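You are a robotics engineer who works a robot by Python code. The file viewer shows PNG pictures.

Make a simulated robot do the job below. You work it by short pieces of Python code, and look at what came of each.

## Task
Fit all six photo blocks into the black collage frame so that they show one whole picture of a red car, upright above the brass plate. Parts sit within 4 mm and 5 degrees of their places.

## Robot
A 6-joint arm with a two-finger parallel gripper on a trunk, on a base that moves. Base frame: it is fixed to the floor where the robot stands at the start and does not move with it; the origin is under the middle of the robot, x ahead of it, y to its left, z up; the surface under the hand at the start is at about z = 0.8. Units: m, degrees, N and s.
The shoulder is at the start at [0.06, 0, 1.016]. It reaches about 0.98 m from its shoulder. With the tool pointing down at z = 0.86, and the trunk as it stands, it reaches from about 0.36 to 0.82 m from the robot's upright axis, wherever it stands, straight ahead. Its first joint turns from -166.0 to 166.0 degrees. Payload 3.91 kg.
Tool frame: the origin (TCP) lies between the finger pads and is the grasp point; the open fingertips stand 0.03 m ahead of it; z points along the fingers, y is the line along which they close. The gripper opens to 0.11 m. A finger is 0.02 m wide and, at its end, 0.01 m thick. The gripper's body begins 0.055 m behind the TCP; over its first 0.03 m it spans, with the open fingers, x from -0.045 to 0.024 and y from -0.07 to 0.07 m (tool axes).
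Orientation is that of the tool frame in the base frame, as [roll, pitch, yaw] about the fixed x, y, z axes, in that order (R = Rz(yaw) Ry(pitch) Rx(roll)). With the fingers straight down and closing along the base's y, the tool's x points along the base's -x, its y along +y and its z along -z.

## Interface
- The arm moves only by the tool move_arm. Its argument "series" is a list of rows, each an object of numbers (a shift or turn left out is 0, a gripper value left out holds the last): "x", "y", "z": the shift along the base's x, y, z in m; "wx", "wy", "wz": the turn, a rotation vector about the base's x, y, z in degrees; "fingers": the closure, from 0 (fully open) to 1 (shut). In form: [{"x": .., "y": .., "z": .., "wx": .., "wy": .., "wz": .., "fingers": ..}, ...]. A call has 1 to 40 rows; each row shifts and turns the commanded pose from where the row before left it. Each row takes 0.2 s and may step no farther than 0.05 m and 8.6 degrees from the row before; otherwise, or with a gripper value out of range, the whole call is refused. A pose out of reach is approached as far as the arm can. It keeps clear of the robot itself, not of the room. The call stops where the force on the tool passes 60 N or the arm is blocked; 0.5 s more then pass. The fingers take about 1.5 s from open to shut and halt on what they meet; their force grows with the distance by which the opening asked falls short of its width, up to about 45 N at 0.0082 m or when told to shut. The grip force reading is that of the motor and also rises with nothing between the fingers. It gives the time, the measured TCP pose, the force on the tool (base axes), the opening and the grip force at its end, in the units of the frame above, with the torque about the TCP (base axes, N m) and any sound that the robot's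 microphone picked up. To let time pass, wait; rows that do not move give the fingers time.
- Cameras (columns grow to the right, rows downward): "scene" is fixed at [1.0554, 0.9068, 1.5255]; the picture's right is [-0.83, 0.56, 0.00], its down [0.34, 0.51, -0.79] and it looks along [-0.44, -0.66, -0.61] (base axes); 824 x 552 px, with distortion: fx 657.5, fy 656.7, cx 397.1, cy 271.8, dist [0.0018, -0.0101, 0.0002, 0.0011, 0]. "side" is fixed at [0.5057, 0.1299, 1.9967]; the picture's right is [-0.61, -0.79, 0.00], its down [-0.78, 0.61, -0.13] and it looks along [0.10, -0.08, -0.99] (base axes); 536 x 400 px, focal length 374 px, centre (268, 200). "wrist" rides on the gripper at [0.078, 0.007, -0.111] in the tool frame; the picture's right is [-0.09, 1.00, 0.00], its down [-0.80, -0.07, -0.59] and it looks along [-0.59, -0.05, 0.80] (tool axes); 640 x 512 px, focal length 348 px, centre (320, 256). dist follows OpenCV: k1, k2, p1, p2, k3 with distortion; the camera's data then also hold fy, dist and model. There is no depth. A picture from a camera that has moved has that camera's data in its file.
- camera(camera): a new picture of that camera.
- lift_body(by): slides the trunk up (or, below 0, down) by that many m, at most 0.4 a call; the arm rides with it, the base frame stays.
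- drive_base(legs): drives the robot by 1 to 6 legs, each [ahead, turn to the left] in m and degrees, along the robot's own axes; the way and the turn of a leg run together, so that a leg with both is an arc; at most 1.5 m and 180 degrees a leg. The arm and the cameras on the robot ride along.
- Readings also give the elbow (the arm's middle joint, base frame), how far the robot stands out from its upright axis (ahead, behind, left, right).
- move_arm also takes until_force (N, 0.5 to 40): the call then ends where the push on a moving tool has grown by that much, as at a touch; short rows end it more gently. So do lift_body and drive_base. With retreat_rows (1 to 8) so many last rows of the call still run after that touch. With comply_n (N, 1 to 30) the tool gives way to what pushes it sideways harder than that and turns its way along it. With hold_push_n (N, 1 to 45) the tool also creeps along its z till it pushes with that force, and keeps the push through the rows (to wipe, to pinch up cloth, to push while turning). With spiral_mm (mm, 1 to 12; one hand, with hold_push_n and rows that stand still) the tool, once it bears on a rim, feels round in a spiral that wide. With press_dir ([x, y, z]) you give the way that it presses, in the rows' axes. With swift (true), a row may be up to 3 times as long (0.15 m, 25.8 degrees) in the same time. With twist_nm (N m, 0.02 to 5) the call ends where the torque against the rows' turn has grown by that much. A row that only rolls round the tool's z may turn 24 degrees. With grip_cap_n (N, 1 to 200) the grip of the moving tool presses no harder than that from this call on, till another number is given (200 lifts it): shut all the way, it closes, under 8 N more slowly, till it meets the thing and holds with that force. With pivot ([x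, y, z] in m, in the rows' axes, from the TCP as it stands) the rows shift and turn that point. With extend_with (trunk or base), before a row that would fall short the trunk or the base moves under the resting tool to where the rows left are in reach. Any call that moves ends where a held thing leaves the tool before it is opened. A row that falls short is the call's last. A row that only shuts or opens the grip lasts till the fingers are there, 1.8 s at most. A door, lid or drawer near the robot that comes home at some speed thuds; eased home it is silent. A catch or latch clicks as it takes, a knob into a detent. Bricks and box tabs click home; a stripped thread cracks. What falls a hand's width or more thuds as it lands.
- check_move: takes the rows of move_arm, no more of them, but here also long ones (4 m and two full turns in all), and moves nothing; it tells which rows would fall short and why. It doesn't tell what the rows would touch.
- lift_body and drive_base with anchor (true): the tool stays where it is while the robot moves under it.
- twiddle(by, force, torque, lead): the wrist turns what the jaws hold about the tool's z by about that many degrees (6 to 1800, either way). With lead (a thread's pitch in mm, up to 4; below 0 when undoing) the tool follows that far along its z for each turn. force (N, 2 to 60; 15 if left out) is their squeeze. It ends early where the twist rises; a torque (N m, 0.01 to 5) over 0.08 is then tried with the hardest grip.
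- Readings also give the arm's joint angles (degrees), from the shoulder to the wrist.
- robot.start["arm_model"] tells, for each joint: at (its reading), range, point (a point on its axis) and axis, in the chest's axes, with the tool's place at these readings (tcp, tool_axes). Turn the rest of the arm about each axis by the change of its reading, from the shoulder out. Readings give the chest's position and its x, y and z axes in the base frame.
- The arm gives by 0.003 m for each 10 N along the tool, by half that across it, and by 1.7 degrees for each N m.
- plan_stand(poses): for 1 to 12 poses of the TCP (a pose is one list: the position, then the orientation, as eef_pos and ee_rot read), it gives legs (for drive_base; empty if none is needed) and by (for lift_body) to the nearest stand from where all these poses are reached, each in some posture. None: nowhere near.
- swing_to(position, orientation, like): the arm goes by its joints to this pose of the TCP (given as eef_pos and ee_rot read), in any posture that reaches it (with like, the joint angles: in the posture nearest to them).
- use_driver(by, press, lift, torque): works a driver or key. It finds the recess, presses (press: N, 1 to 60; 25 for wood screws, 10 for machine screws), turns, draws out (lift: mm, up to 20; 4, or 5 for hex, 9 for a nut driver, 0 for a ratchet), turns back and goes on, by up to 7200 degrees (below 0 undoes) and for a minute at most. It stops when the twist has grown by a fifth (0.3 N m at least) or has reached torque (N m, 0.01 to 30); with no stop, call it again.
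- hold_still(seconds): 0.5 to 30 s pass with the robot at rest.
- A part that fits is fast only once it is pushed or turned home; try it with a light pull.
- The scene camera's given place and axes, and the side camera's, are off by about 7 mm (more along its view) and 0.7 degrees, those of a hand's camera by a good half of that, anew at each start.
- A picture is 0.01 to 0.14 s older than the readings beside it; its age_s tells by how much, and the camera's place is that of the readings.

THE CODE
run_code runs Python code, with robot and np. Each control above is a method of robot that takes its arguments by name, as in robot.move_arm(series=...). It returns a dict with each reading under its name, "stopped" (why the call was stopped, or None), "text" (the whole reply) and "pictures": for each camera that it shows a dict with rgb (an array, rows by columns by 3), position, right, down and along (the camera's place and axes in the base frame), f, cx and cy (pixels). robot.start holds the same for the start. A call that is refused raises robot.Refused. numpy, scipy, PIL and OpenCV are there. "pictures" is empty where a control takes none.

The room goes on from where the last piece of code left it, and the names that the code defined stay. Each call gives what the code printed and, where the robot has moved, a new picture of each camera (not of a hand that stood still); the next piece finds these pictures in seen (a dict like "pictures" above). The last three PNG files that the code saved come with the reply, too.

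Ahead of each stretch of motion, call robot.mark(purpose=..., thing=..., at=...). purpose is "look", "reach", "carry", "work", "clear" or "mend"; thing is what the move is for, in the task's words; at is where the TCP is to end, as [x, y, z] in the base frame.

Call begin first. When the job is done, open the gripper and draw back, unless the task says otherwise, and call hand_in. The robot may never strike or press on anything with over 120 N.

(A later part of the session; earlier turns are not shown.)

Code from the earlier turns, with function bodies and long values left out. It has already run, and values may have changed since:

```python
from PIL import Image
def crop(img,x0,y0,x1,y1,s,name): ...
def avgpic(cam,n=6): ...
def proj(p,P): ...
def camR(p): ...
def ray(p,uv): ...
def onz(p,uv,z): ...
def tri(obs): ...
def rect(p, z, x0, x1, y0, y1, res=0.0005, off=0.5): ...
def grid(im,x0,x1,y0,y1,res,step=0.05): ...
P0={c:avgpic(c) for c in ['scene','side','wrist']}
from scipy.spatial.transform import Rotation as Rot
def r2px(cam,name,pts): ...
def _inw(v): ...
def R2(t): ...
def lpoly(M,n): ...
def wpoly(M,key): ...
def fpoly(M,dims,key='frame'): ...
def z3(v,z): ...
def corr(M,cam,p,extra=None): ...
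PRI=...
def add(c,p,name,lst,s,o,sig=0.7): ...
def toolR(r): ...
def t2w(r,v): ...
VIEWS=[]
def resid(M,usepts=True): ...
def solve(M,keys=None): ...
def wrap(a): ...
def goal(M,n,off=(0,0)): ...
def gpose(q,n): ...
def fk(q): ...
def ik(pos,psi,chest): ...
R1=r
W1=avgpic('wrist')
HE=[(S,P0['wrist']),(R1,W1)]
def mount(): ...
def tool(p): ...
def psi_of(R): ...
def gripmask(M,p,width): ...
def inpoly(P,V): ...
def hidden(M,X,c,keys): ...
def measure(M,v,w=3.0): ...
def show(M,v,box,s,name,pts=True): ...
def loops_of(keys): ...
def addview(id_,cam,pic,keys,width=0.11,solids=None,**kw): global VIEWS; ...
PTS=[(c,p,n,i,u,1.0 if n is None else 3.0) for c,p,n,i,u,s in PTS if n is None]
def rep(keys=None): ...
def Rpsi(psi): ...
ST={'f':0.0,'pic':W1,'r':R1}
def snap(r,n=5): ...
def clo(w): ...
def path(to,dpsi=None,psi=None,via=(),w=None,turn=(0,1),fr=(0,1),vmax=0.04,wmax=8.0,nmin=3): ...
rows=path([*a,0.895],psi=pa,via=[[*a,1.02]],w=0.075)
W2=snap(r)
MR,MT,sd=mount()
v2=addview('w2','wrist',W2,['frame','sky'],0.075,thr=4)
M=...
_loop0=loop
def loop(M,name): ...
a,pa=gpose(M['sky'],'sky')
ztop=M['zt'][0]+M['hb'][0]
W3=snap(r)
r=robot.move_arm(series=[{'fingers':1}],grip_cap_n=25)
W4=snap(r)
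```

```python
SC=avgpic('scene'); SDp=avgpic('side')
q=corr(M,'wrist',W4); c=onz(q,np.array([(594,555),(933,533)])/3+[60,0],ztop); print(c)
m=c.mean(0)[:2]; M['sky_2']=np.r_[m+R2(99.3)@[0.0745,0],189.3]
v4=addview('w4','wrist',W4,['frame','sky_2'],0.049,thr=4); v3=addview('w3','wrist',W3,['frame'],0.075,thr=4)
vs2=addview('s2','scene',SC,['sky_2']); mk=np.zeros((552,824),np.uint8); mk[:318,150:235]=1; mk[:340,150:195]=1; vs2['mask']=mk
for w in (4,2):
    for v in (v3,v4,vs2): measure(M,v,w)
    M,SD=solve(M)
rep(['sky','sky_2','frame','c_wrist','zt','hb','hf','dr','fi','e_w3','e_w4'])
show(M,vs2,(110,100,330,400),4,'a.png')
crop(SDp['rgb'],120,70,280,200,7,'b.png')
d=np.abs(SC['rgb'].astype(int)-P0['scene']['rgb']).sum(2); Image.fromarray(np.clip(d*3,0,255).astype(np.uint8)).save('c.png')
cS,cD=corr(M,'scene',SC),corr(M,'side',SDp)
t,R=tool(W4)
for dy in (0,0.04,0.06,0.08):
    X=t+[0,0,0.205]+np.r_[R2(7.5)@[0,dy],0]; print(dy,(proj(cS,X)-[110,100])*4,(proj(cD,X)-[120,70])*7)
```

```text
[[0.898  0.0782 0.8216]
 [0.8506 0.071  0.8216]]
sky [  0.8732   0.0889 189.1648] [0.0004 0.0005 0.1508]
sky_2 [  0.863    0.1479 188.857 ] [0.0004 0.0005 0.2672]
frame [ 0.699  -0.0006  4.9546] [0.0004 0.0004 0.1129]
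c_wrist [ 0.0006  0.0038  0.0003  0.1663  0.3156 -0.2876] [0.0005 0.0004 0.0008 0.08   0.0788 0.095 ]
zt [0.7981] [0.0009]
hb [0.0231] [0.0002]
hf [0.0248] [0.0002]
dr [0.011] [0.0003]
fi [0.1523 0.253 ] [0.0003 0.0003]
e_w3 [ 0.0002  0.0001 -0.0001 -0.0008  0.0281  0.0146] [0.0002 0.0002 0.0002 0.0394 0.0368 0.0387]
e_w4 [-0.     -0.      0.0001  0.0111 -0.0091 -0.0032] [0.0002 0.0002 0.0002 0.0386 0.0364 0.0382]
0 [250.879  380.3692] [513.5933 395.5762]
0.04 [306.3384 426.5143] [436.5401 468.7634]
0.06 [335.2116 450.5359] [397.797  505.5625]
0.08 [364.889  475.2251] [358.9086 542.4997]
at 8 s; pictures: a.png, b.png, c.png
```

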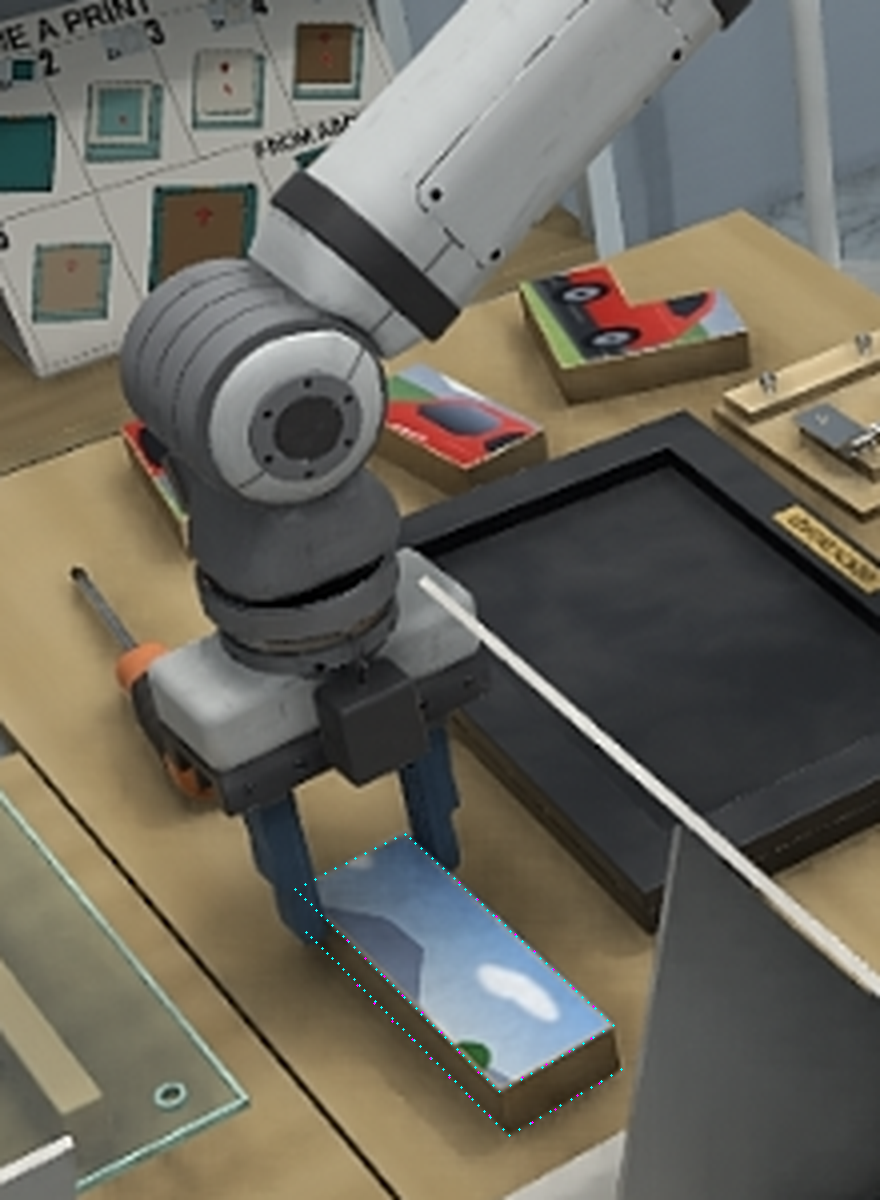

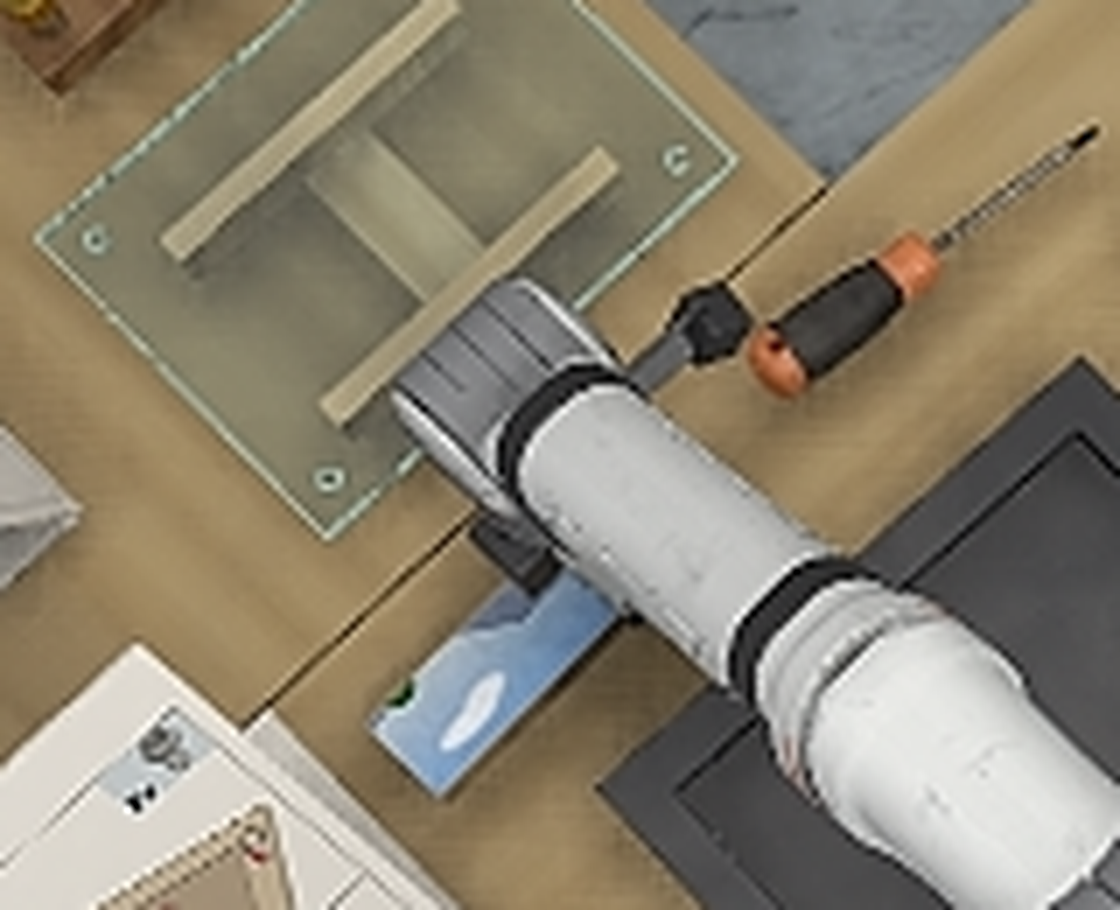

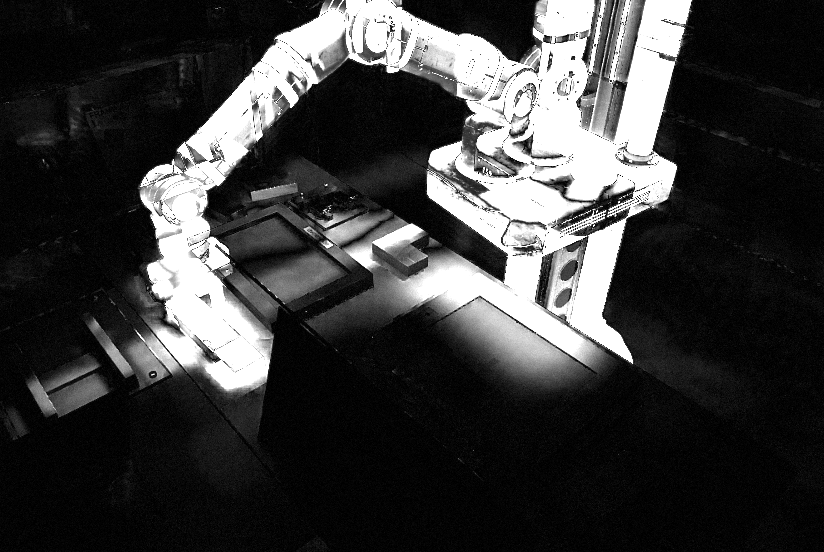

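```python
a,pa=gpose(M['sky_2'],'sky'); ztop=M['zt'][0]+M['hb'][0]
robot.mark(purpose='mend',thing='photo block with sky and cloud',at=[float(a[0]),float(a[1]),0.843])
rows=[{'fingers':clo(0.068)}]+path([*a,ztop+0.03-0.0088],psi=99.2,vmax=0.025)
r=robot.move_arm(series=rows); W5=snap(r)
v5=addview('w5','wrist',W5,['frame','sky_2'],0.068,thr=4); measure(M,v5,4)
show(M,v5,(60,0,640,310),3,'a.png')
```

```text
tool [0.863  0.1484 0.8397] psi 99.23 tilt [-0.25 -0.15  0.  ] | read [0.8632, 0.148, 0.8395] [-179.9, -0.4, -80.7] F [-1.4, -0.4, 0.9] w 0.0676 grip 0.1 stop None
at 10 s; pictures: scene, wrist, side, a.png
```

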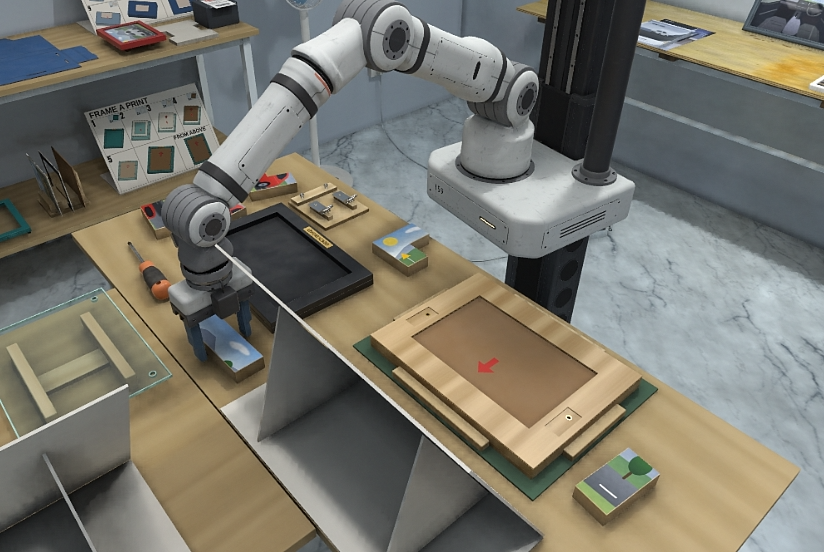

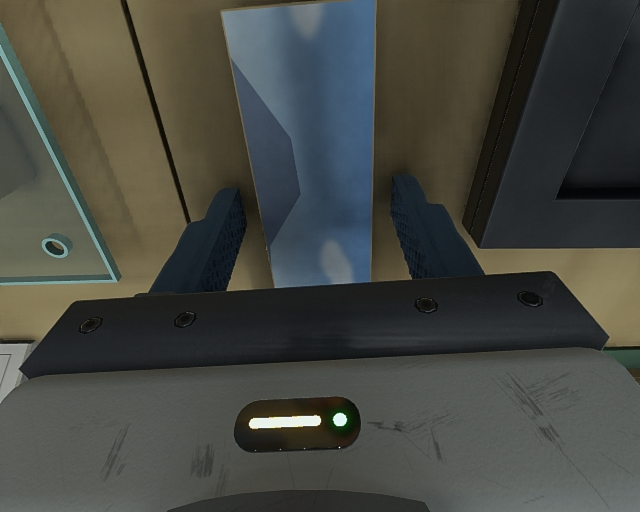

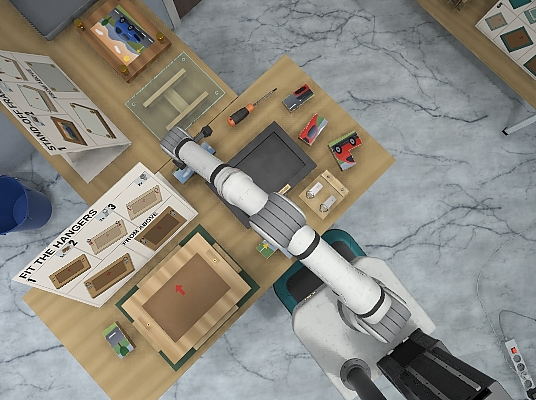

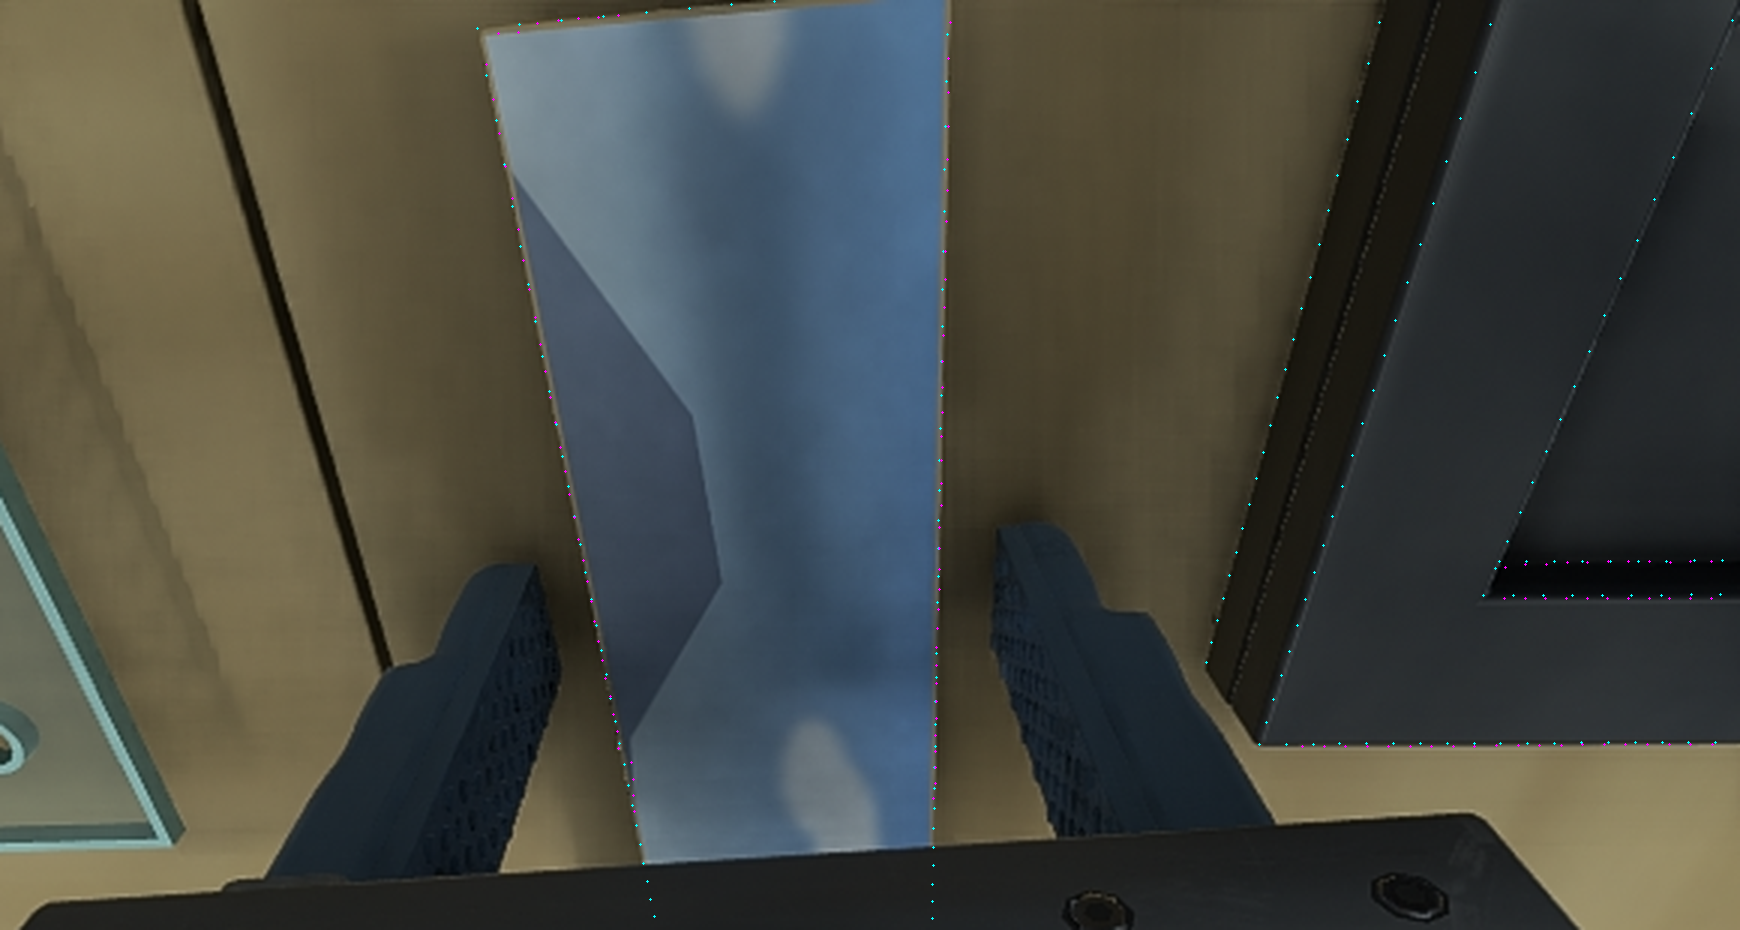

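```python
import inspect
ST['nom']=[np.array([0.8633,0.1481,0.8412]),Rpsi(99.2)]; ST['n']=4
def path(to,dpsi=None,psi=None,via=(),w=None,turn=(0,1),fr=(0,1),vmax=0.04,wmax=8.0,nmin=3,start=None,tilt_to=(0,0,0)):
    t,R=start or ST['nom']; p0=psi_of(R)
    if psi is not None:
        d=wrap(psi-p0)
        if dpsi is not None: d+=360*np.round((dpsi-d)/360)
        dpsi=d
    dpsi=dpsi or 0.0
    C=np.array([t,*via,to],float); u=np.linspace(0,1,400)[:,None]
    B=[c*np.ones_like(u) for c in C]
    while len(B)>1: B=[a*(1-u)+b*u for a,b in zip(B[:-1],B[1:])]
    B=B[0]; s=np.r_[0,np.cumsum(np.linalg.norm(np.diff(B,axis=0),axis=1)+1e-12)]; s/=s[-1]
    tilt=Rot.from_matrix(R@Rpsi(p0).T).as_rotvec()
    def ease(x,a=0.2):
        x=np.clip(x,0,1); v=1/(1-a); return np.where(x<a,v*x*x/(2*a),np.where(x>1-a,1-v*(1-x)**2/(2*a),v*(x-a/2)))
    for n in range(nmin,41):
        x=np.linspace(0,1,n+1); e=ease(x); P=np.stack([np.interp(e,s,B[:,i]) for i in range(3)],1)
        A=p0+dpsi*ease((x-turn[0])/(turn[1]-turn[0]),0.12)
        if np.linalg.norm(np.diff(P,axis=0),axis=1).max()<=vmax and np.abs(np.diff(A)).max()<=wmax: break
    Rs=[Rot.from_rotvec(tilt*(1-k)+k*np.radians(tilt_to)).as_matrix()@Rpsi(a) for k,a in zip(e,A)]
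    rows=[]
    for i in range(n):
        d=P[i+1]-P[i]; rv=np.degrees(Rot.from_matrix(Rs[i+1]@Rs[i].T).as_rotvec())
        row=dict(zip(['x','y','z','wx','wy','wz'],[float(a) for a in (*d,*rv)]))
        if w is not None and x[i+1]>fr[0]: row['fingers']=clo(w)
        rows.append(row)
    ST['P']=np.c_[P,A]; ST['end']=[P[-1],Rs[-1]]
    return rows
def go(rows,txt=False,**kw):
    r=robot.move_arm(series=rows,**kw); t,R=ST['nom']
    for w in rows:
        t=t+[w.get(k,0) for k in 'xyz']; R=Rot.from_rotvec(np.radians([w.get(k,0) for k in('wx','wy','wz')])).as_matrix()@R
    ex=[l for l in r['text'].split('\n') if l.split(':')[0] not in ('clock','eef_pos','ee_rot','ft_force','width','finger_force','elbow','trunk travel left (down, up)','robot x, y, heading','stands out','chest position','chest axes') and not l.startswith('joints allow')]
    print(r['text'] if txt else ' ; '.join(ex))
    p=snap(r); tm,Rm=tool(p); er=Rot.from_matrix(Rm@R.T).as_rotvec()
    print('   off aim mm',((tm-t)*1000).round(1),'deg',np.degrees(er).round(2))
    ST['n']=1 if r['stopped'] or np.linalg.norm(tm-t)>0.004 else min(ST['n']+1,4)
    ST['nom']=[t+(tm-t)/ST['n'],Rot.from_rotvec(er/ST['n']).as_matrix()@R]
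    return p
W6=go([{'z':0.0017},{'fingers':1}],grip_cap_n=25)
M['sky_3']=M['sky_2'].copy(); v6=addview('w6','wrist',W6,['frame','sky_3'],0.049,thr=4)
for w in (4,2):
    for v in (v5,v6): measure(M,v,w)
    M,SD=solve(M)
rep(['sky_2','sky_3','frame','c_wrist','zt','hb','hf','dr','fi','gap','pitch','e_w5','e_w6'])
show(M,v6,(60,0,640,310),3,'a.png')
```

```text
torque: [0.06, 0.01, -0.01] ; joint angles: [-12.5, 56.2, 0.0, 65.1, 0.1, 59.0, -86.9]
tool [0.8646 0.1497 0.8421] psi 99.40 tilt [0.07 0.2  0.  ] | read [0.8651, 0.1485, 0.8426] [179.8, 0.0, -80.6] F [-0.2, -0.1, 0.8] w 0.0486 grip 21.5 stop None
   off aim mm [ 1.3  1.6 -0.8] deg [0.07 0.2  0.2 ]
sky_2 [  0.8631   0.1479 188.7712] [0.0003 0.0004 0.1448]
sky_3 [  0.9529  -0.3952 189.2359] [ 25.2604 155.3448   0.2261]
frame [ 0.6992 -0.0005  5.0428] [0.0004 0.0003 0.1043]
c_wrist [ 0.0004  0.0034  0.0001  0.0679  0.3616 -0.294 ] [0.0005 0.0004 0.0008 0.0719 0.0737 0.0898]
zt [0.7986] [0.0008]
hb [0.023] [0.0002]
hf [0.0247] [0.0002]
dr [0.0114] [0.0002]
fi [0.1525 0.2531] [0.0003 0.0003]
gap [0.001] [0.0001]
pitch [0.05] [0.0001]
e_w5 [-0.      0.0001 -0.     -0.0122 -0.0049  0.0161] [0.0002 0.0001 0.0002 0.037  0.0377 0.0373]
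e_w6 [-0.     -0.0004  0.0001  0.039   0.0029 -0.0197] [0.0002 0.0002 0.0002 0.0372 0.0398 0.038 ]
at 12 s; pictures: scene, wrist, side, a.png
```

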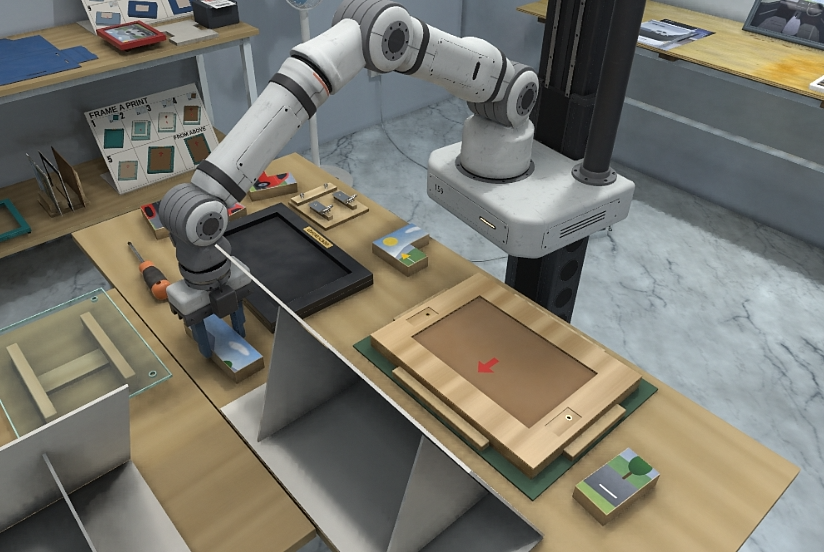

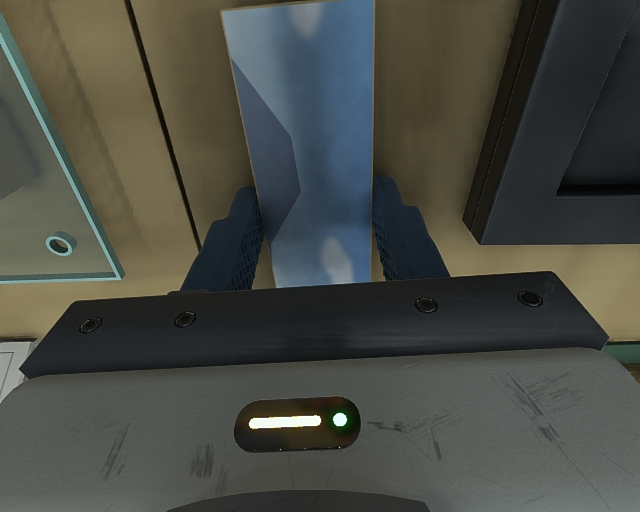

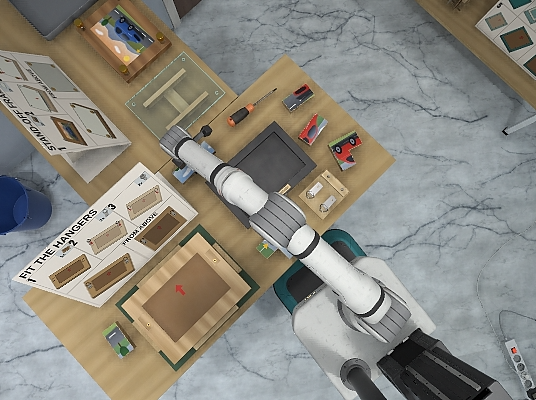

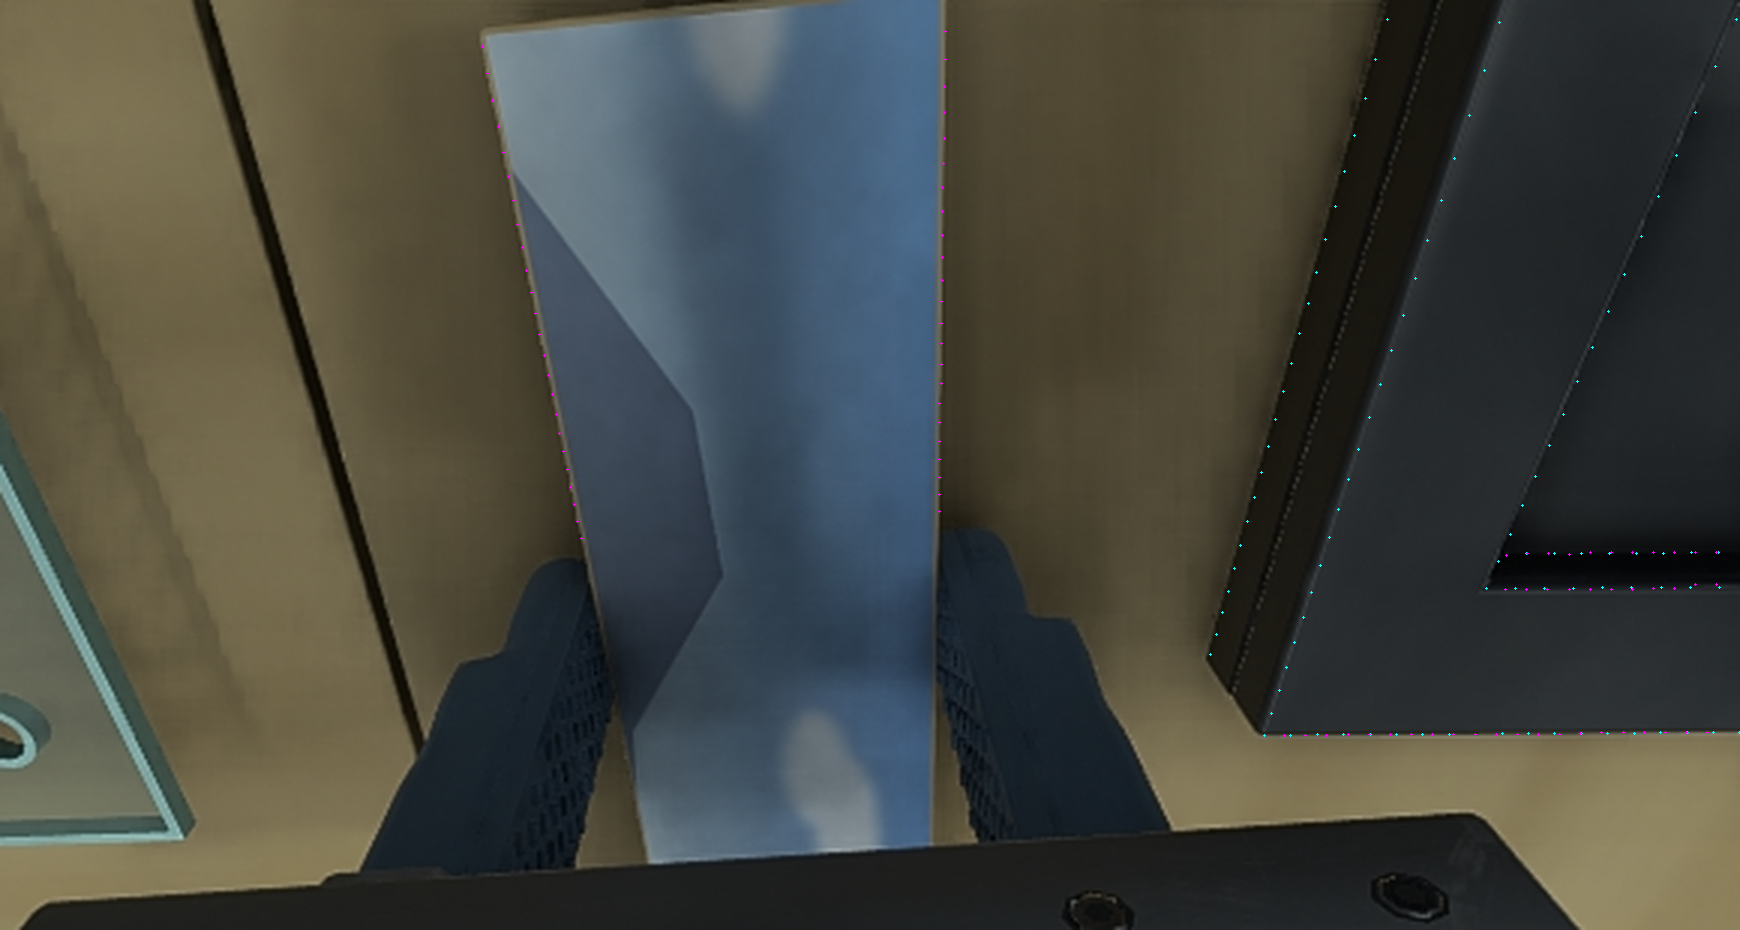

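```python
def newkey(k,q,sd=(0.002,0.002,2)):
    M[k]=np.array(q,float); PRI[k]=(np.array(q,float),np.array(sd,float))
newkey('sky_3',M['sky_2']); PTS.append(('wrist',W6,('sky_3','t'),3,np.array([484,33])/3+[60,0],0.7))
measure(M,v6,4); M,SD=solve(M); measure(M,v6,2); M,SD=solve(M); rep(['sky_3'])
def inhand(key,v):
    t,R=tool(v['pic']); q=M[key]
    # true camera relative to the model, tool attached rigidly to it
    c1=corr(M,'wrist',v['pic'],M['e_'+v['id']]); c0=corr(M,'wrist',v['pic']); D=camR(c1)@camR(c0).T
    t=c1['position']+D@(t-c0['position']); R=D@R
    if '_h' in key: Rb=Rot.from_rotvec(np.radians([q[4],q[5],0])).as_matrix()@Rot.from_euler('z',q[2],degrees=True).as_matrix(); z=q[3]
    else: Rb=Rot.from_euler('z',q[2],degrees=True).as_matrix(); z=loop(M,(key,'t'))[0,2]
    H=(R.T@(np.r_[q[:2],z]-t),R.T@Rb); print('in hand mm',(H[0]*1000).round(2),'rel psi %.2f'%wrap(psi_of(R)-q[2]),'up',H[1][:,2]); return H
def toolfor(H,q,dz):
    z=M['zt'][0]+M['hf'][0]-M['dr'][0]+M['hb'][0]+dz
    R=Rot.from_euler('z',q[2],degrees=True).as_matrix()@H[1].T; ps=psi_of(R)
    return np.r_[q[:2],z]-R@H[0],ps,np.degrees(Rot.from_matrix(R@Rpsi(ps).T).as_rotvec())
H=inhand('sky_3',v6)
T,ps,tl=toolfor(H,goal(M,'sky',(-0.001,0.001)),0.045); print(T,ps,tl)
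t0=ST['nom'][0]
rows=path(T,psi=ps,dpsi=-180,via=[t0+[0,0,0.09],t0+[-0.03,-0.04,0.09],T+[0,0.02,0.04]],turn=(0.12,1),tilt_to=tl)
print(ST['P']); print(robot.check_move(series=rows)['text'])
```

```text
sky_3 [  0.864    0.1493 189.3148] [0.0004 0.0004 0.1582]
in hand mm [-0.05  0.3  20.16] rel psi -89.89 up [-0.0011  0.0034 -1.    ]
[ 0.7519 -0.0449  0.9001] -84.85867183853472 [-0.0458 -0.1986  0.0001]
[[  0.8636   0.1485   0.8427  99.2501]
 [  0.8636   0.1485   0.8437  99.2501]
 [  0.8636   0.1485   0.8466  99.2501]
 [  0.8635   0.1483   0.8515  99.2501]
 [  0.8632   0.1479   0.8584  99.05  ]
 [  0.8625   0.147    0.8671  96.7986]
 [  0.8611   0.145    0.8776  92.0457]
 [  0.8586   0.1414   0.8886  84.8587]
 [  0.8549   0.136    0.8984  76.9339]
 [  0.8502   0.1291   0.9066  69.0091]
 [  0.8448   0.1208   0.913   61.0843]
 [  0.8389   0.1119   0.9179  53.1595]
 [  0.8328   0.1025   0.9215  45.2347]
 [  0.8267   0.0928   0.9242  37.3099]
 [  0.8205   0.083    0.9262  29.3851]
 [  0.8143   0.073    0.9275  21.4603]
 [  0.8082   0.063    0.9283  13.5355]
 [  0.8021   0.0529   0.9287   5.6107]
 [  0.796    0.0428   0.9287  -2.314 ]
 [  0.7901   0.0326   0.9283 -10.2388]
 [  0.7842   0.0225   0.9274 -18.1636]
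 [  0.7784   0.0123   0.9262 -26.0884]
 [  0.7728   0.0021   0.9245 -34.0132]
 [  0.7673  -0.0081   0.9222 -41.938 ]
 [  0.7622  -0.0182   0.9191 -49.8628]
 [  0.7578  -0.0274   0.9153 -57.7876]
 [  0.7547  -0.0345   0.9112 -65.7124]
 [  0.7529  -0.0397   0.9071 -73.6019]
 [  0.7521  -0.0429   0.9034 -79.8556]
 [  0.7519  -0.0445   0.901  -83.6079]
 [  0.7519  -0.0449   0.9001 -84.8587]]
every row is in reach
at 12 s; pictures: scene, wrist, side
```

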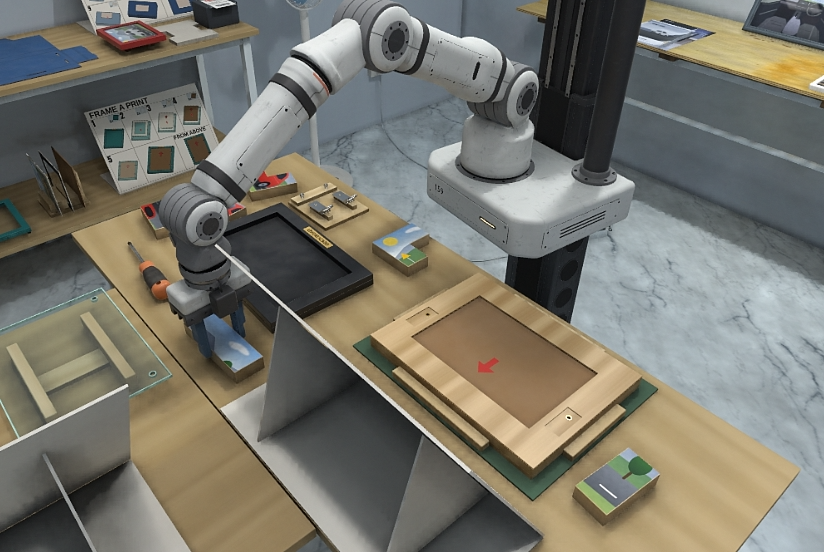

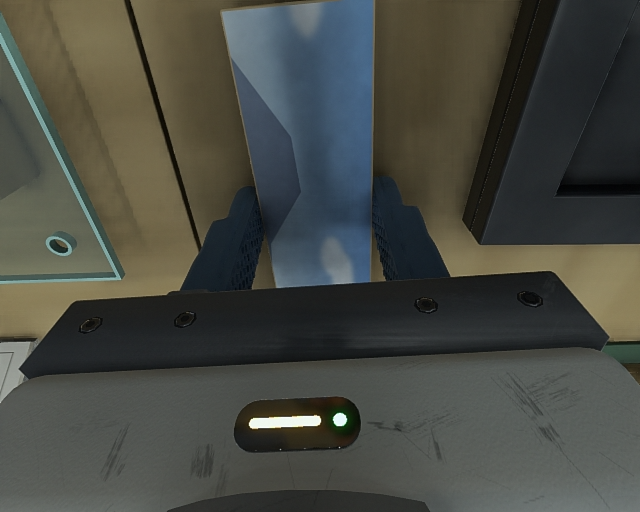

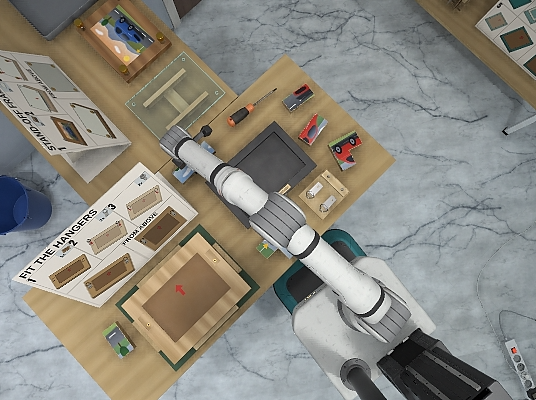

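```python
robot.mark(purpose='carry',thing='photo block with sky and cloud',at=[float(T[0]),float(T[1]),0.855])
W7=go(rows)
def heldkey(k,H,p,sd=(0.001,0.001,0.5,0.0004,0.7,0.7)):
    t,R=tool(p); c=t+R@H[0]; Rb=R@H[1]; yaw=np.degrees(np.arctan2(Rb[1,0],Rb[0,0]))
    tl=np.degrees(Rot.from_matrix(Rb@Rot.from_euler('z',-yaw,degrees=True).as_matrix()).as_rotvec())
    newkey(k,[c[0],c[1],yaw,c[2],tl[0],tl[1]],sd)
heldkey('sky_h7',H,W7)
v7=addview('w7','wrist',W7,['frame','sky_h7'],0.049,thr=3); measure(M,v7,4)
show(M,v7,(0,0,640,310),3,'a.png')
```

```text
torque: [-0.01, -0.02, 0.01] ; joint angles: [4.5, 34.8, 0.0, 96.8, 0.1, 48.2, 80.3]
tool [ 0.7518 -0.0442  0.8989] psi -84.89 tilt [ 0.07 -0.1  -0.  ] | read [0.7516, -0.0439, 0.9007] [179.8, -0.1, 95.1] F [-0.4, -0.4, -0.2] w 0.0486 grip 21.7 stop None
   off aim mm [-0.1  0.7 -1.3] deg [ 0.12  0.1  -0.03]
at 18 s; pictures: scene, wrist, side, a.png
```

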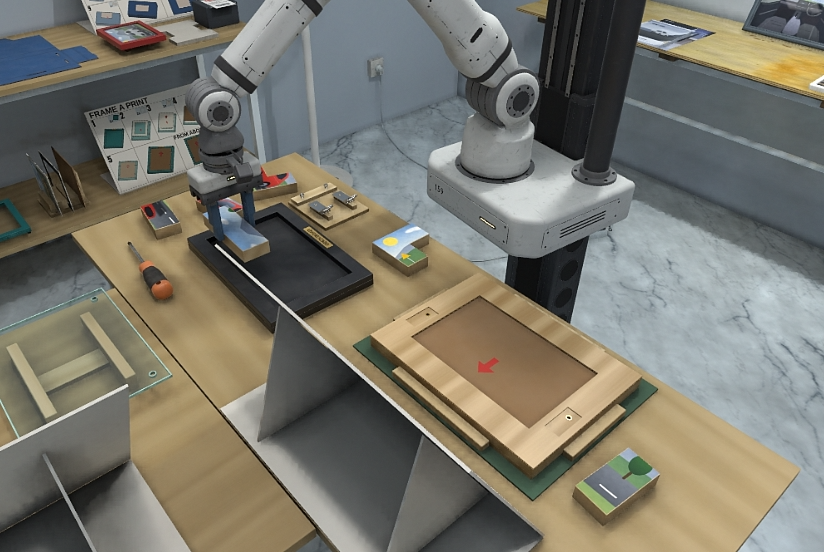

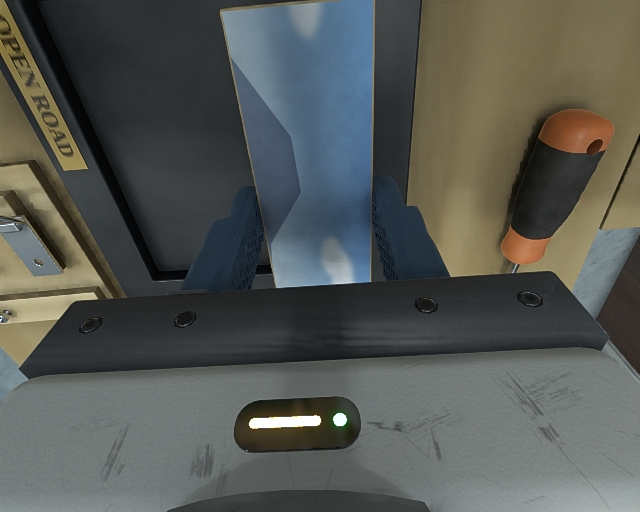

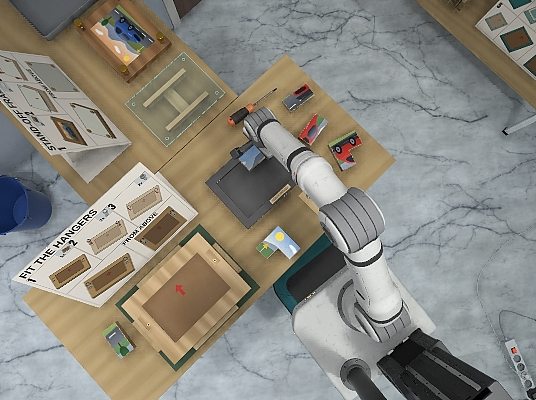

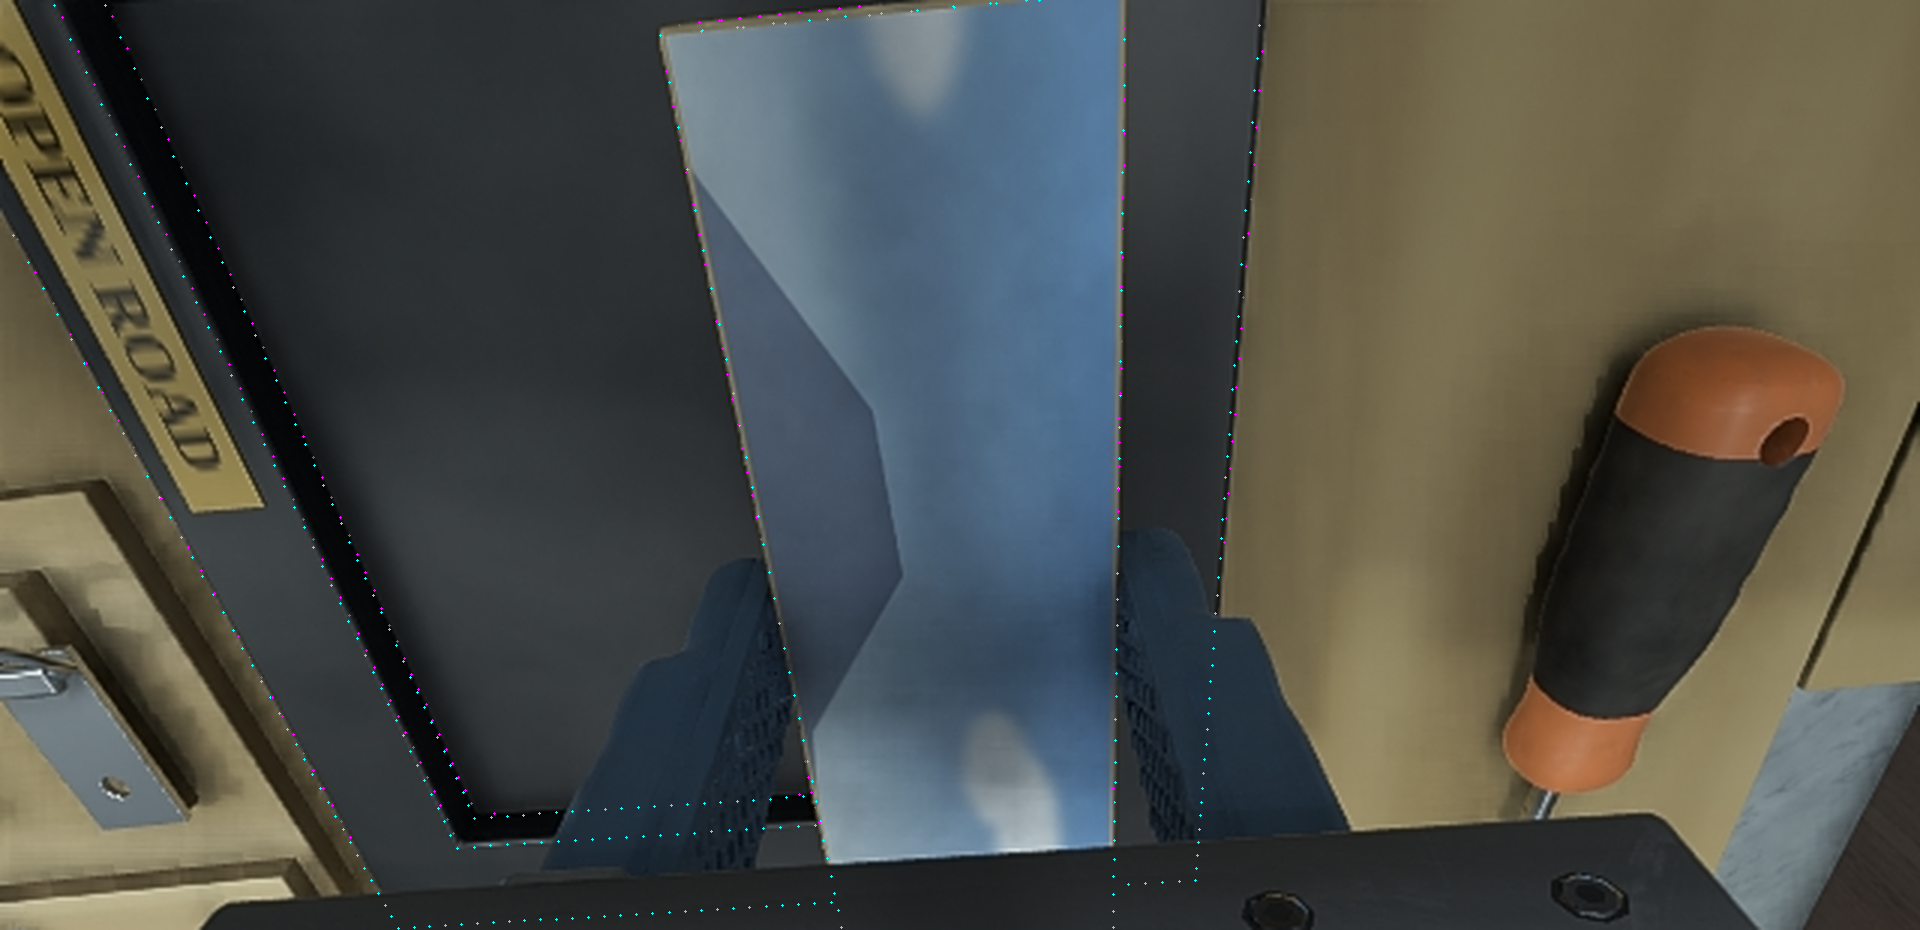

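```python
def enh(p,box,s,name,g=0.6):
    x0,y0,x1,y1=box; im=(255*(p['rgb'][y0:y1,x0:x1]/255.)**g).astype(np.uint8)
    Image.fromarray(im).resize(((x1-x0)*s,(y1-y0)*s),Image.BICUBIC).save(name)
add('wrist',W7,('frame','it'),{2:(460,843)},3,[0,0],0.4); add('wrist',W7,('frame','ib'),{2:(477,816)},3,[0,0],0.6)
add('wrist',W7,('sky_h7','t'),{3:(663,32)},3,[0,0],0.5)
for v in VIEWS:
    if v['cam']=='wrist': v['thr']=3; measure(M,v,2.5)
M,SD=solve(M)
rep(['sky_3','sky_h7','frame','c_wrist','zt','hb','hf','dr','fi','fo','gap','pitch','e_w6','e_w7'])
H=inhand('sky_h7',v7); inhand('sky_3',v6)
show(M,v7,(100,200,320,310),8,'a.png'); enh(W7,(210,0,390,80),10,'b.png')
print(mount()[1:],MT)
```

```text
sky_3 [  0.8642   0.1498 189.4263] [0.0003 0.0002 0.1446]
sky_h7 [ 0.752  -0.0445  4.9586  0.8787 -0.0317  0.0818] [0.0002 0.0002 0.1412 0.0004 0.4577 0.6939]
frame [ 0.6996 -0.0002  5.1865] [0.0002 0.0002 0.0678]
c_wrist [ 0.0001  0.0034  0.0008  0.0061  0.4287 -0.3854] [0.0003 0.0003 0.0005 0.0524 0.051  0.0663]
zt [0.7981] [0.0005]
hb [0.0229] [0.0002]
hf [0.0247] [0.0002]
dr [0.0113] [0.0001]
fi [0.1525 0.253 ] [0.0002 0.0002]
fo [0.2018 0.3031] [0.0003 0.0003]
gap [0.001] [0.0001]
pitch [0.05] [0.0001]
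e_w6 [ 0.0001 -0.0004  0.0001  0.0186  0.0185 -0.0204] [0.0002 0.0001 0.0002 0.0366 0.0388 0.0368]
e_w7 [ 0.0002 -0.0001 -0.      0.0025  0.0131  0.0162] [0.0001 0.0001 0.0002 0.0352 0.0344 0.0375]
in hand mm [-0.53 -0.12 20.13] rel psi -89.85 up [ 0.0015  0.0037 -1.    ]
in hand mm [-0.44  0.02 20.74] rel psi -90.00 up [-0.0014  0.0034 -1.    ]
(array([ 0.0777,  0.0074, -0.1123]), array([0.0005, 0.0003, 0.0007])) [ 0.0778  0.0073 -0.1128]
at 18 s; pictures: a.png, b.png
```

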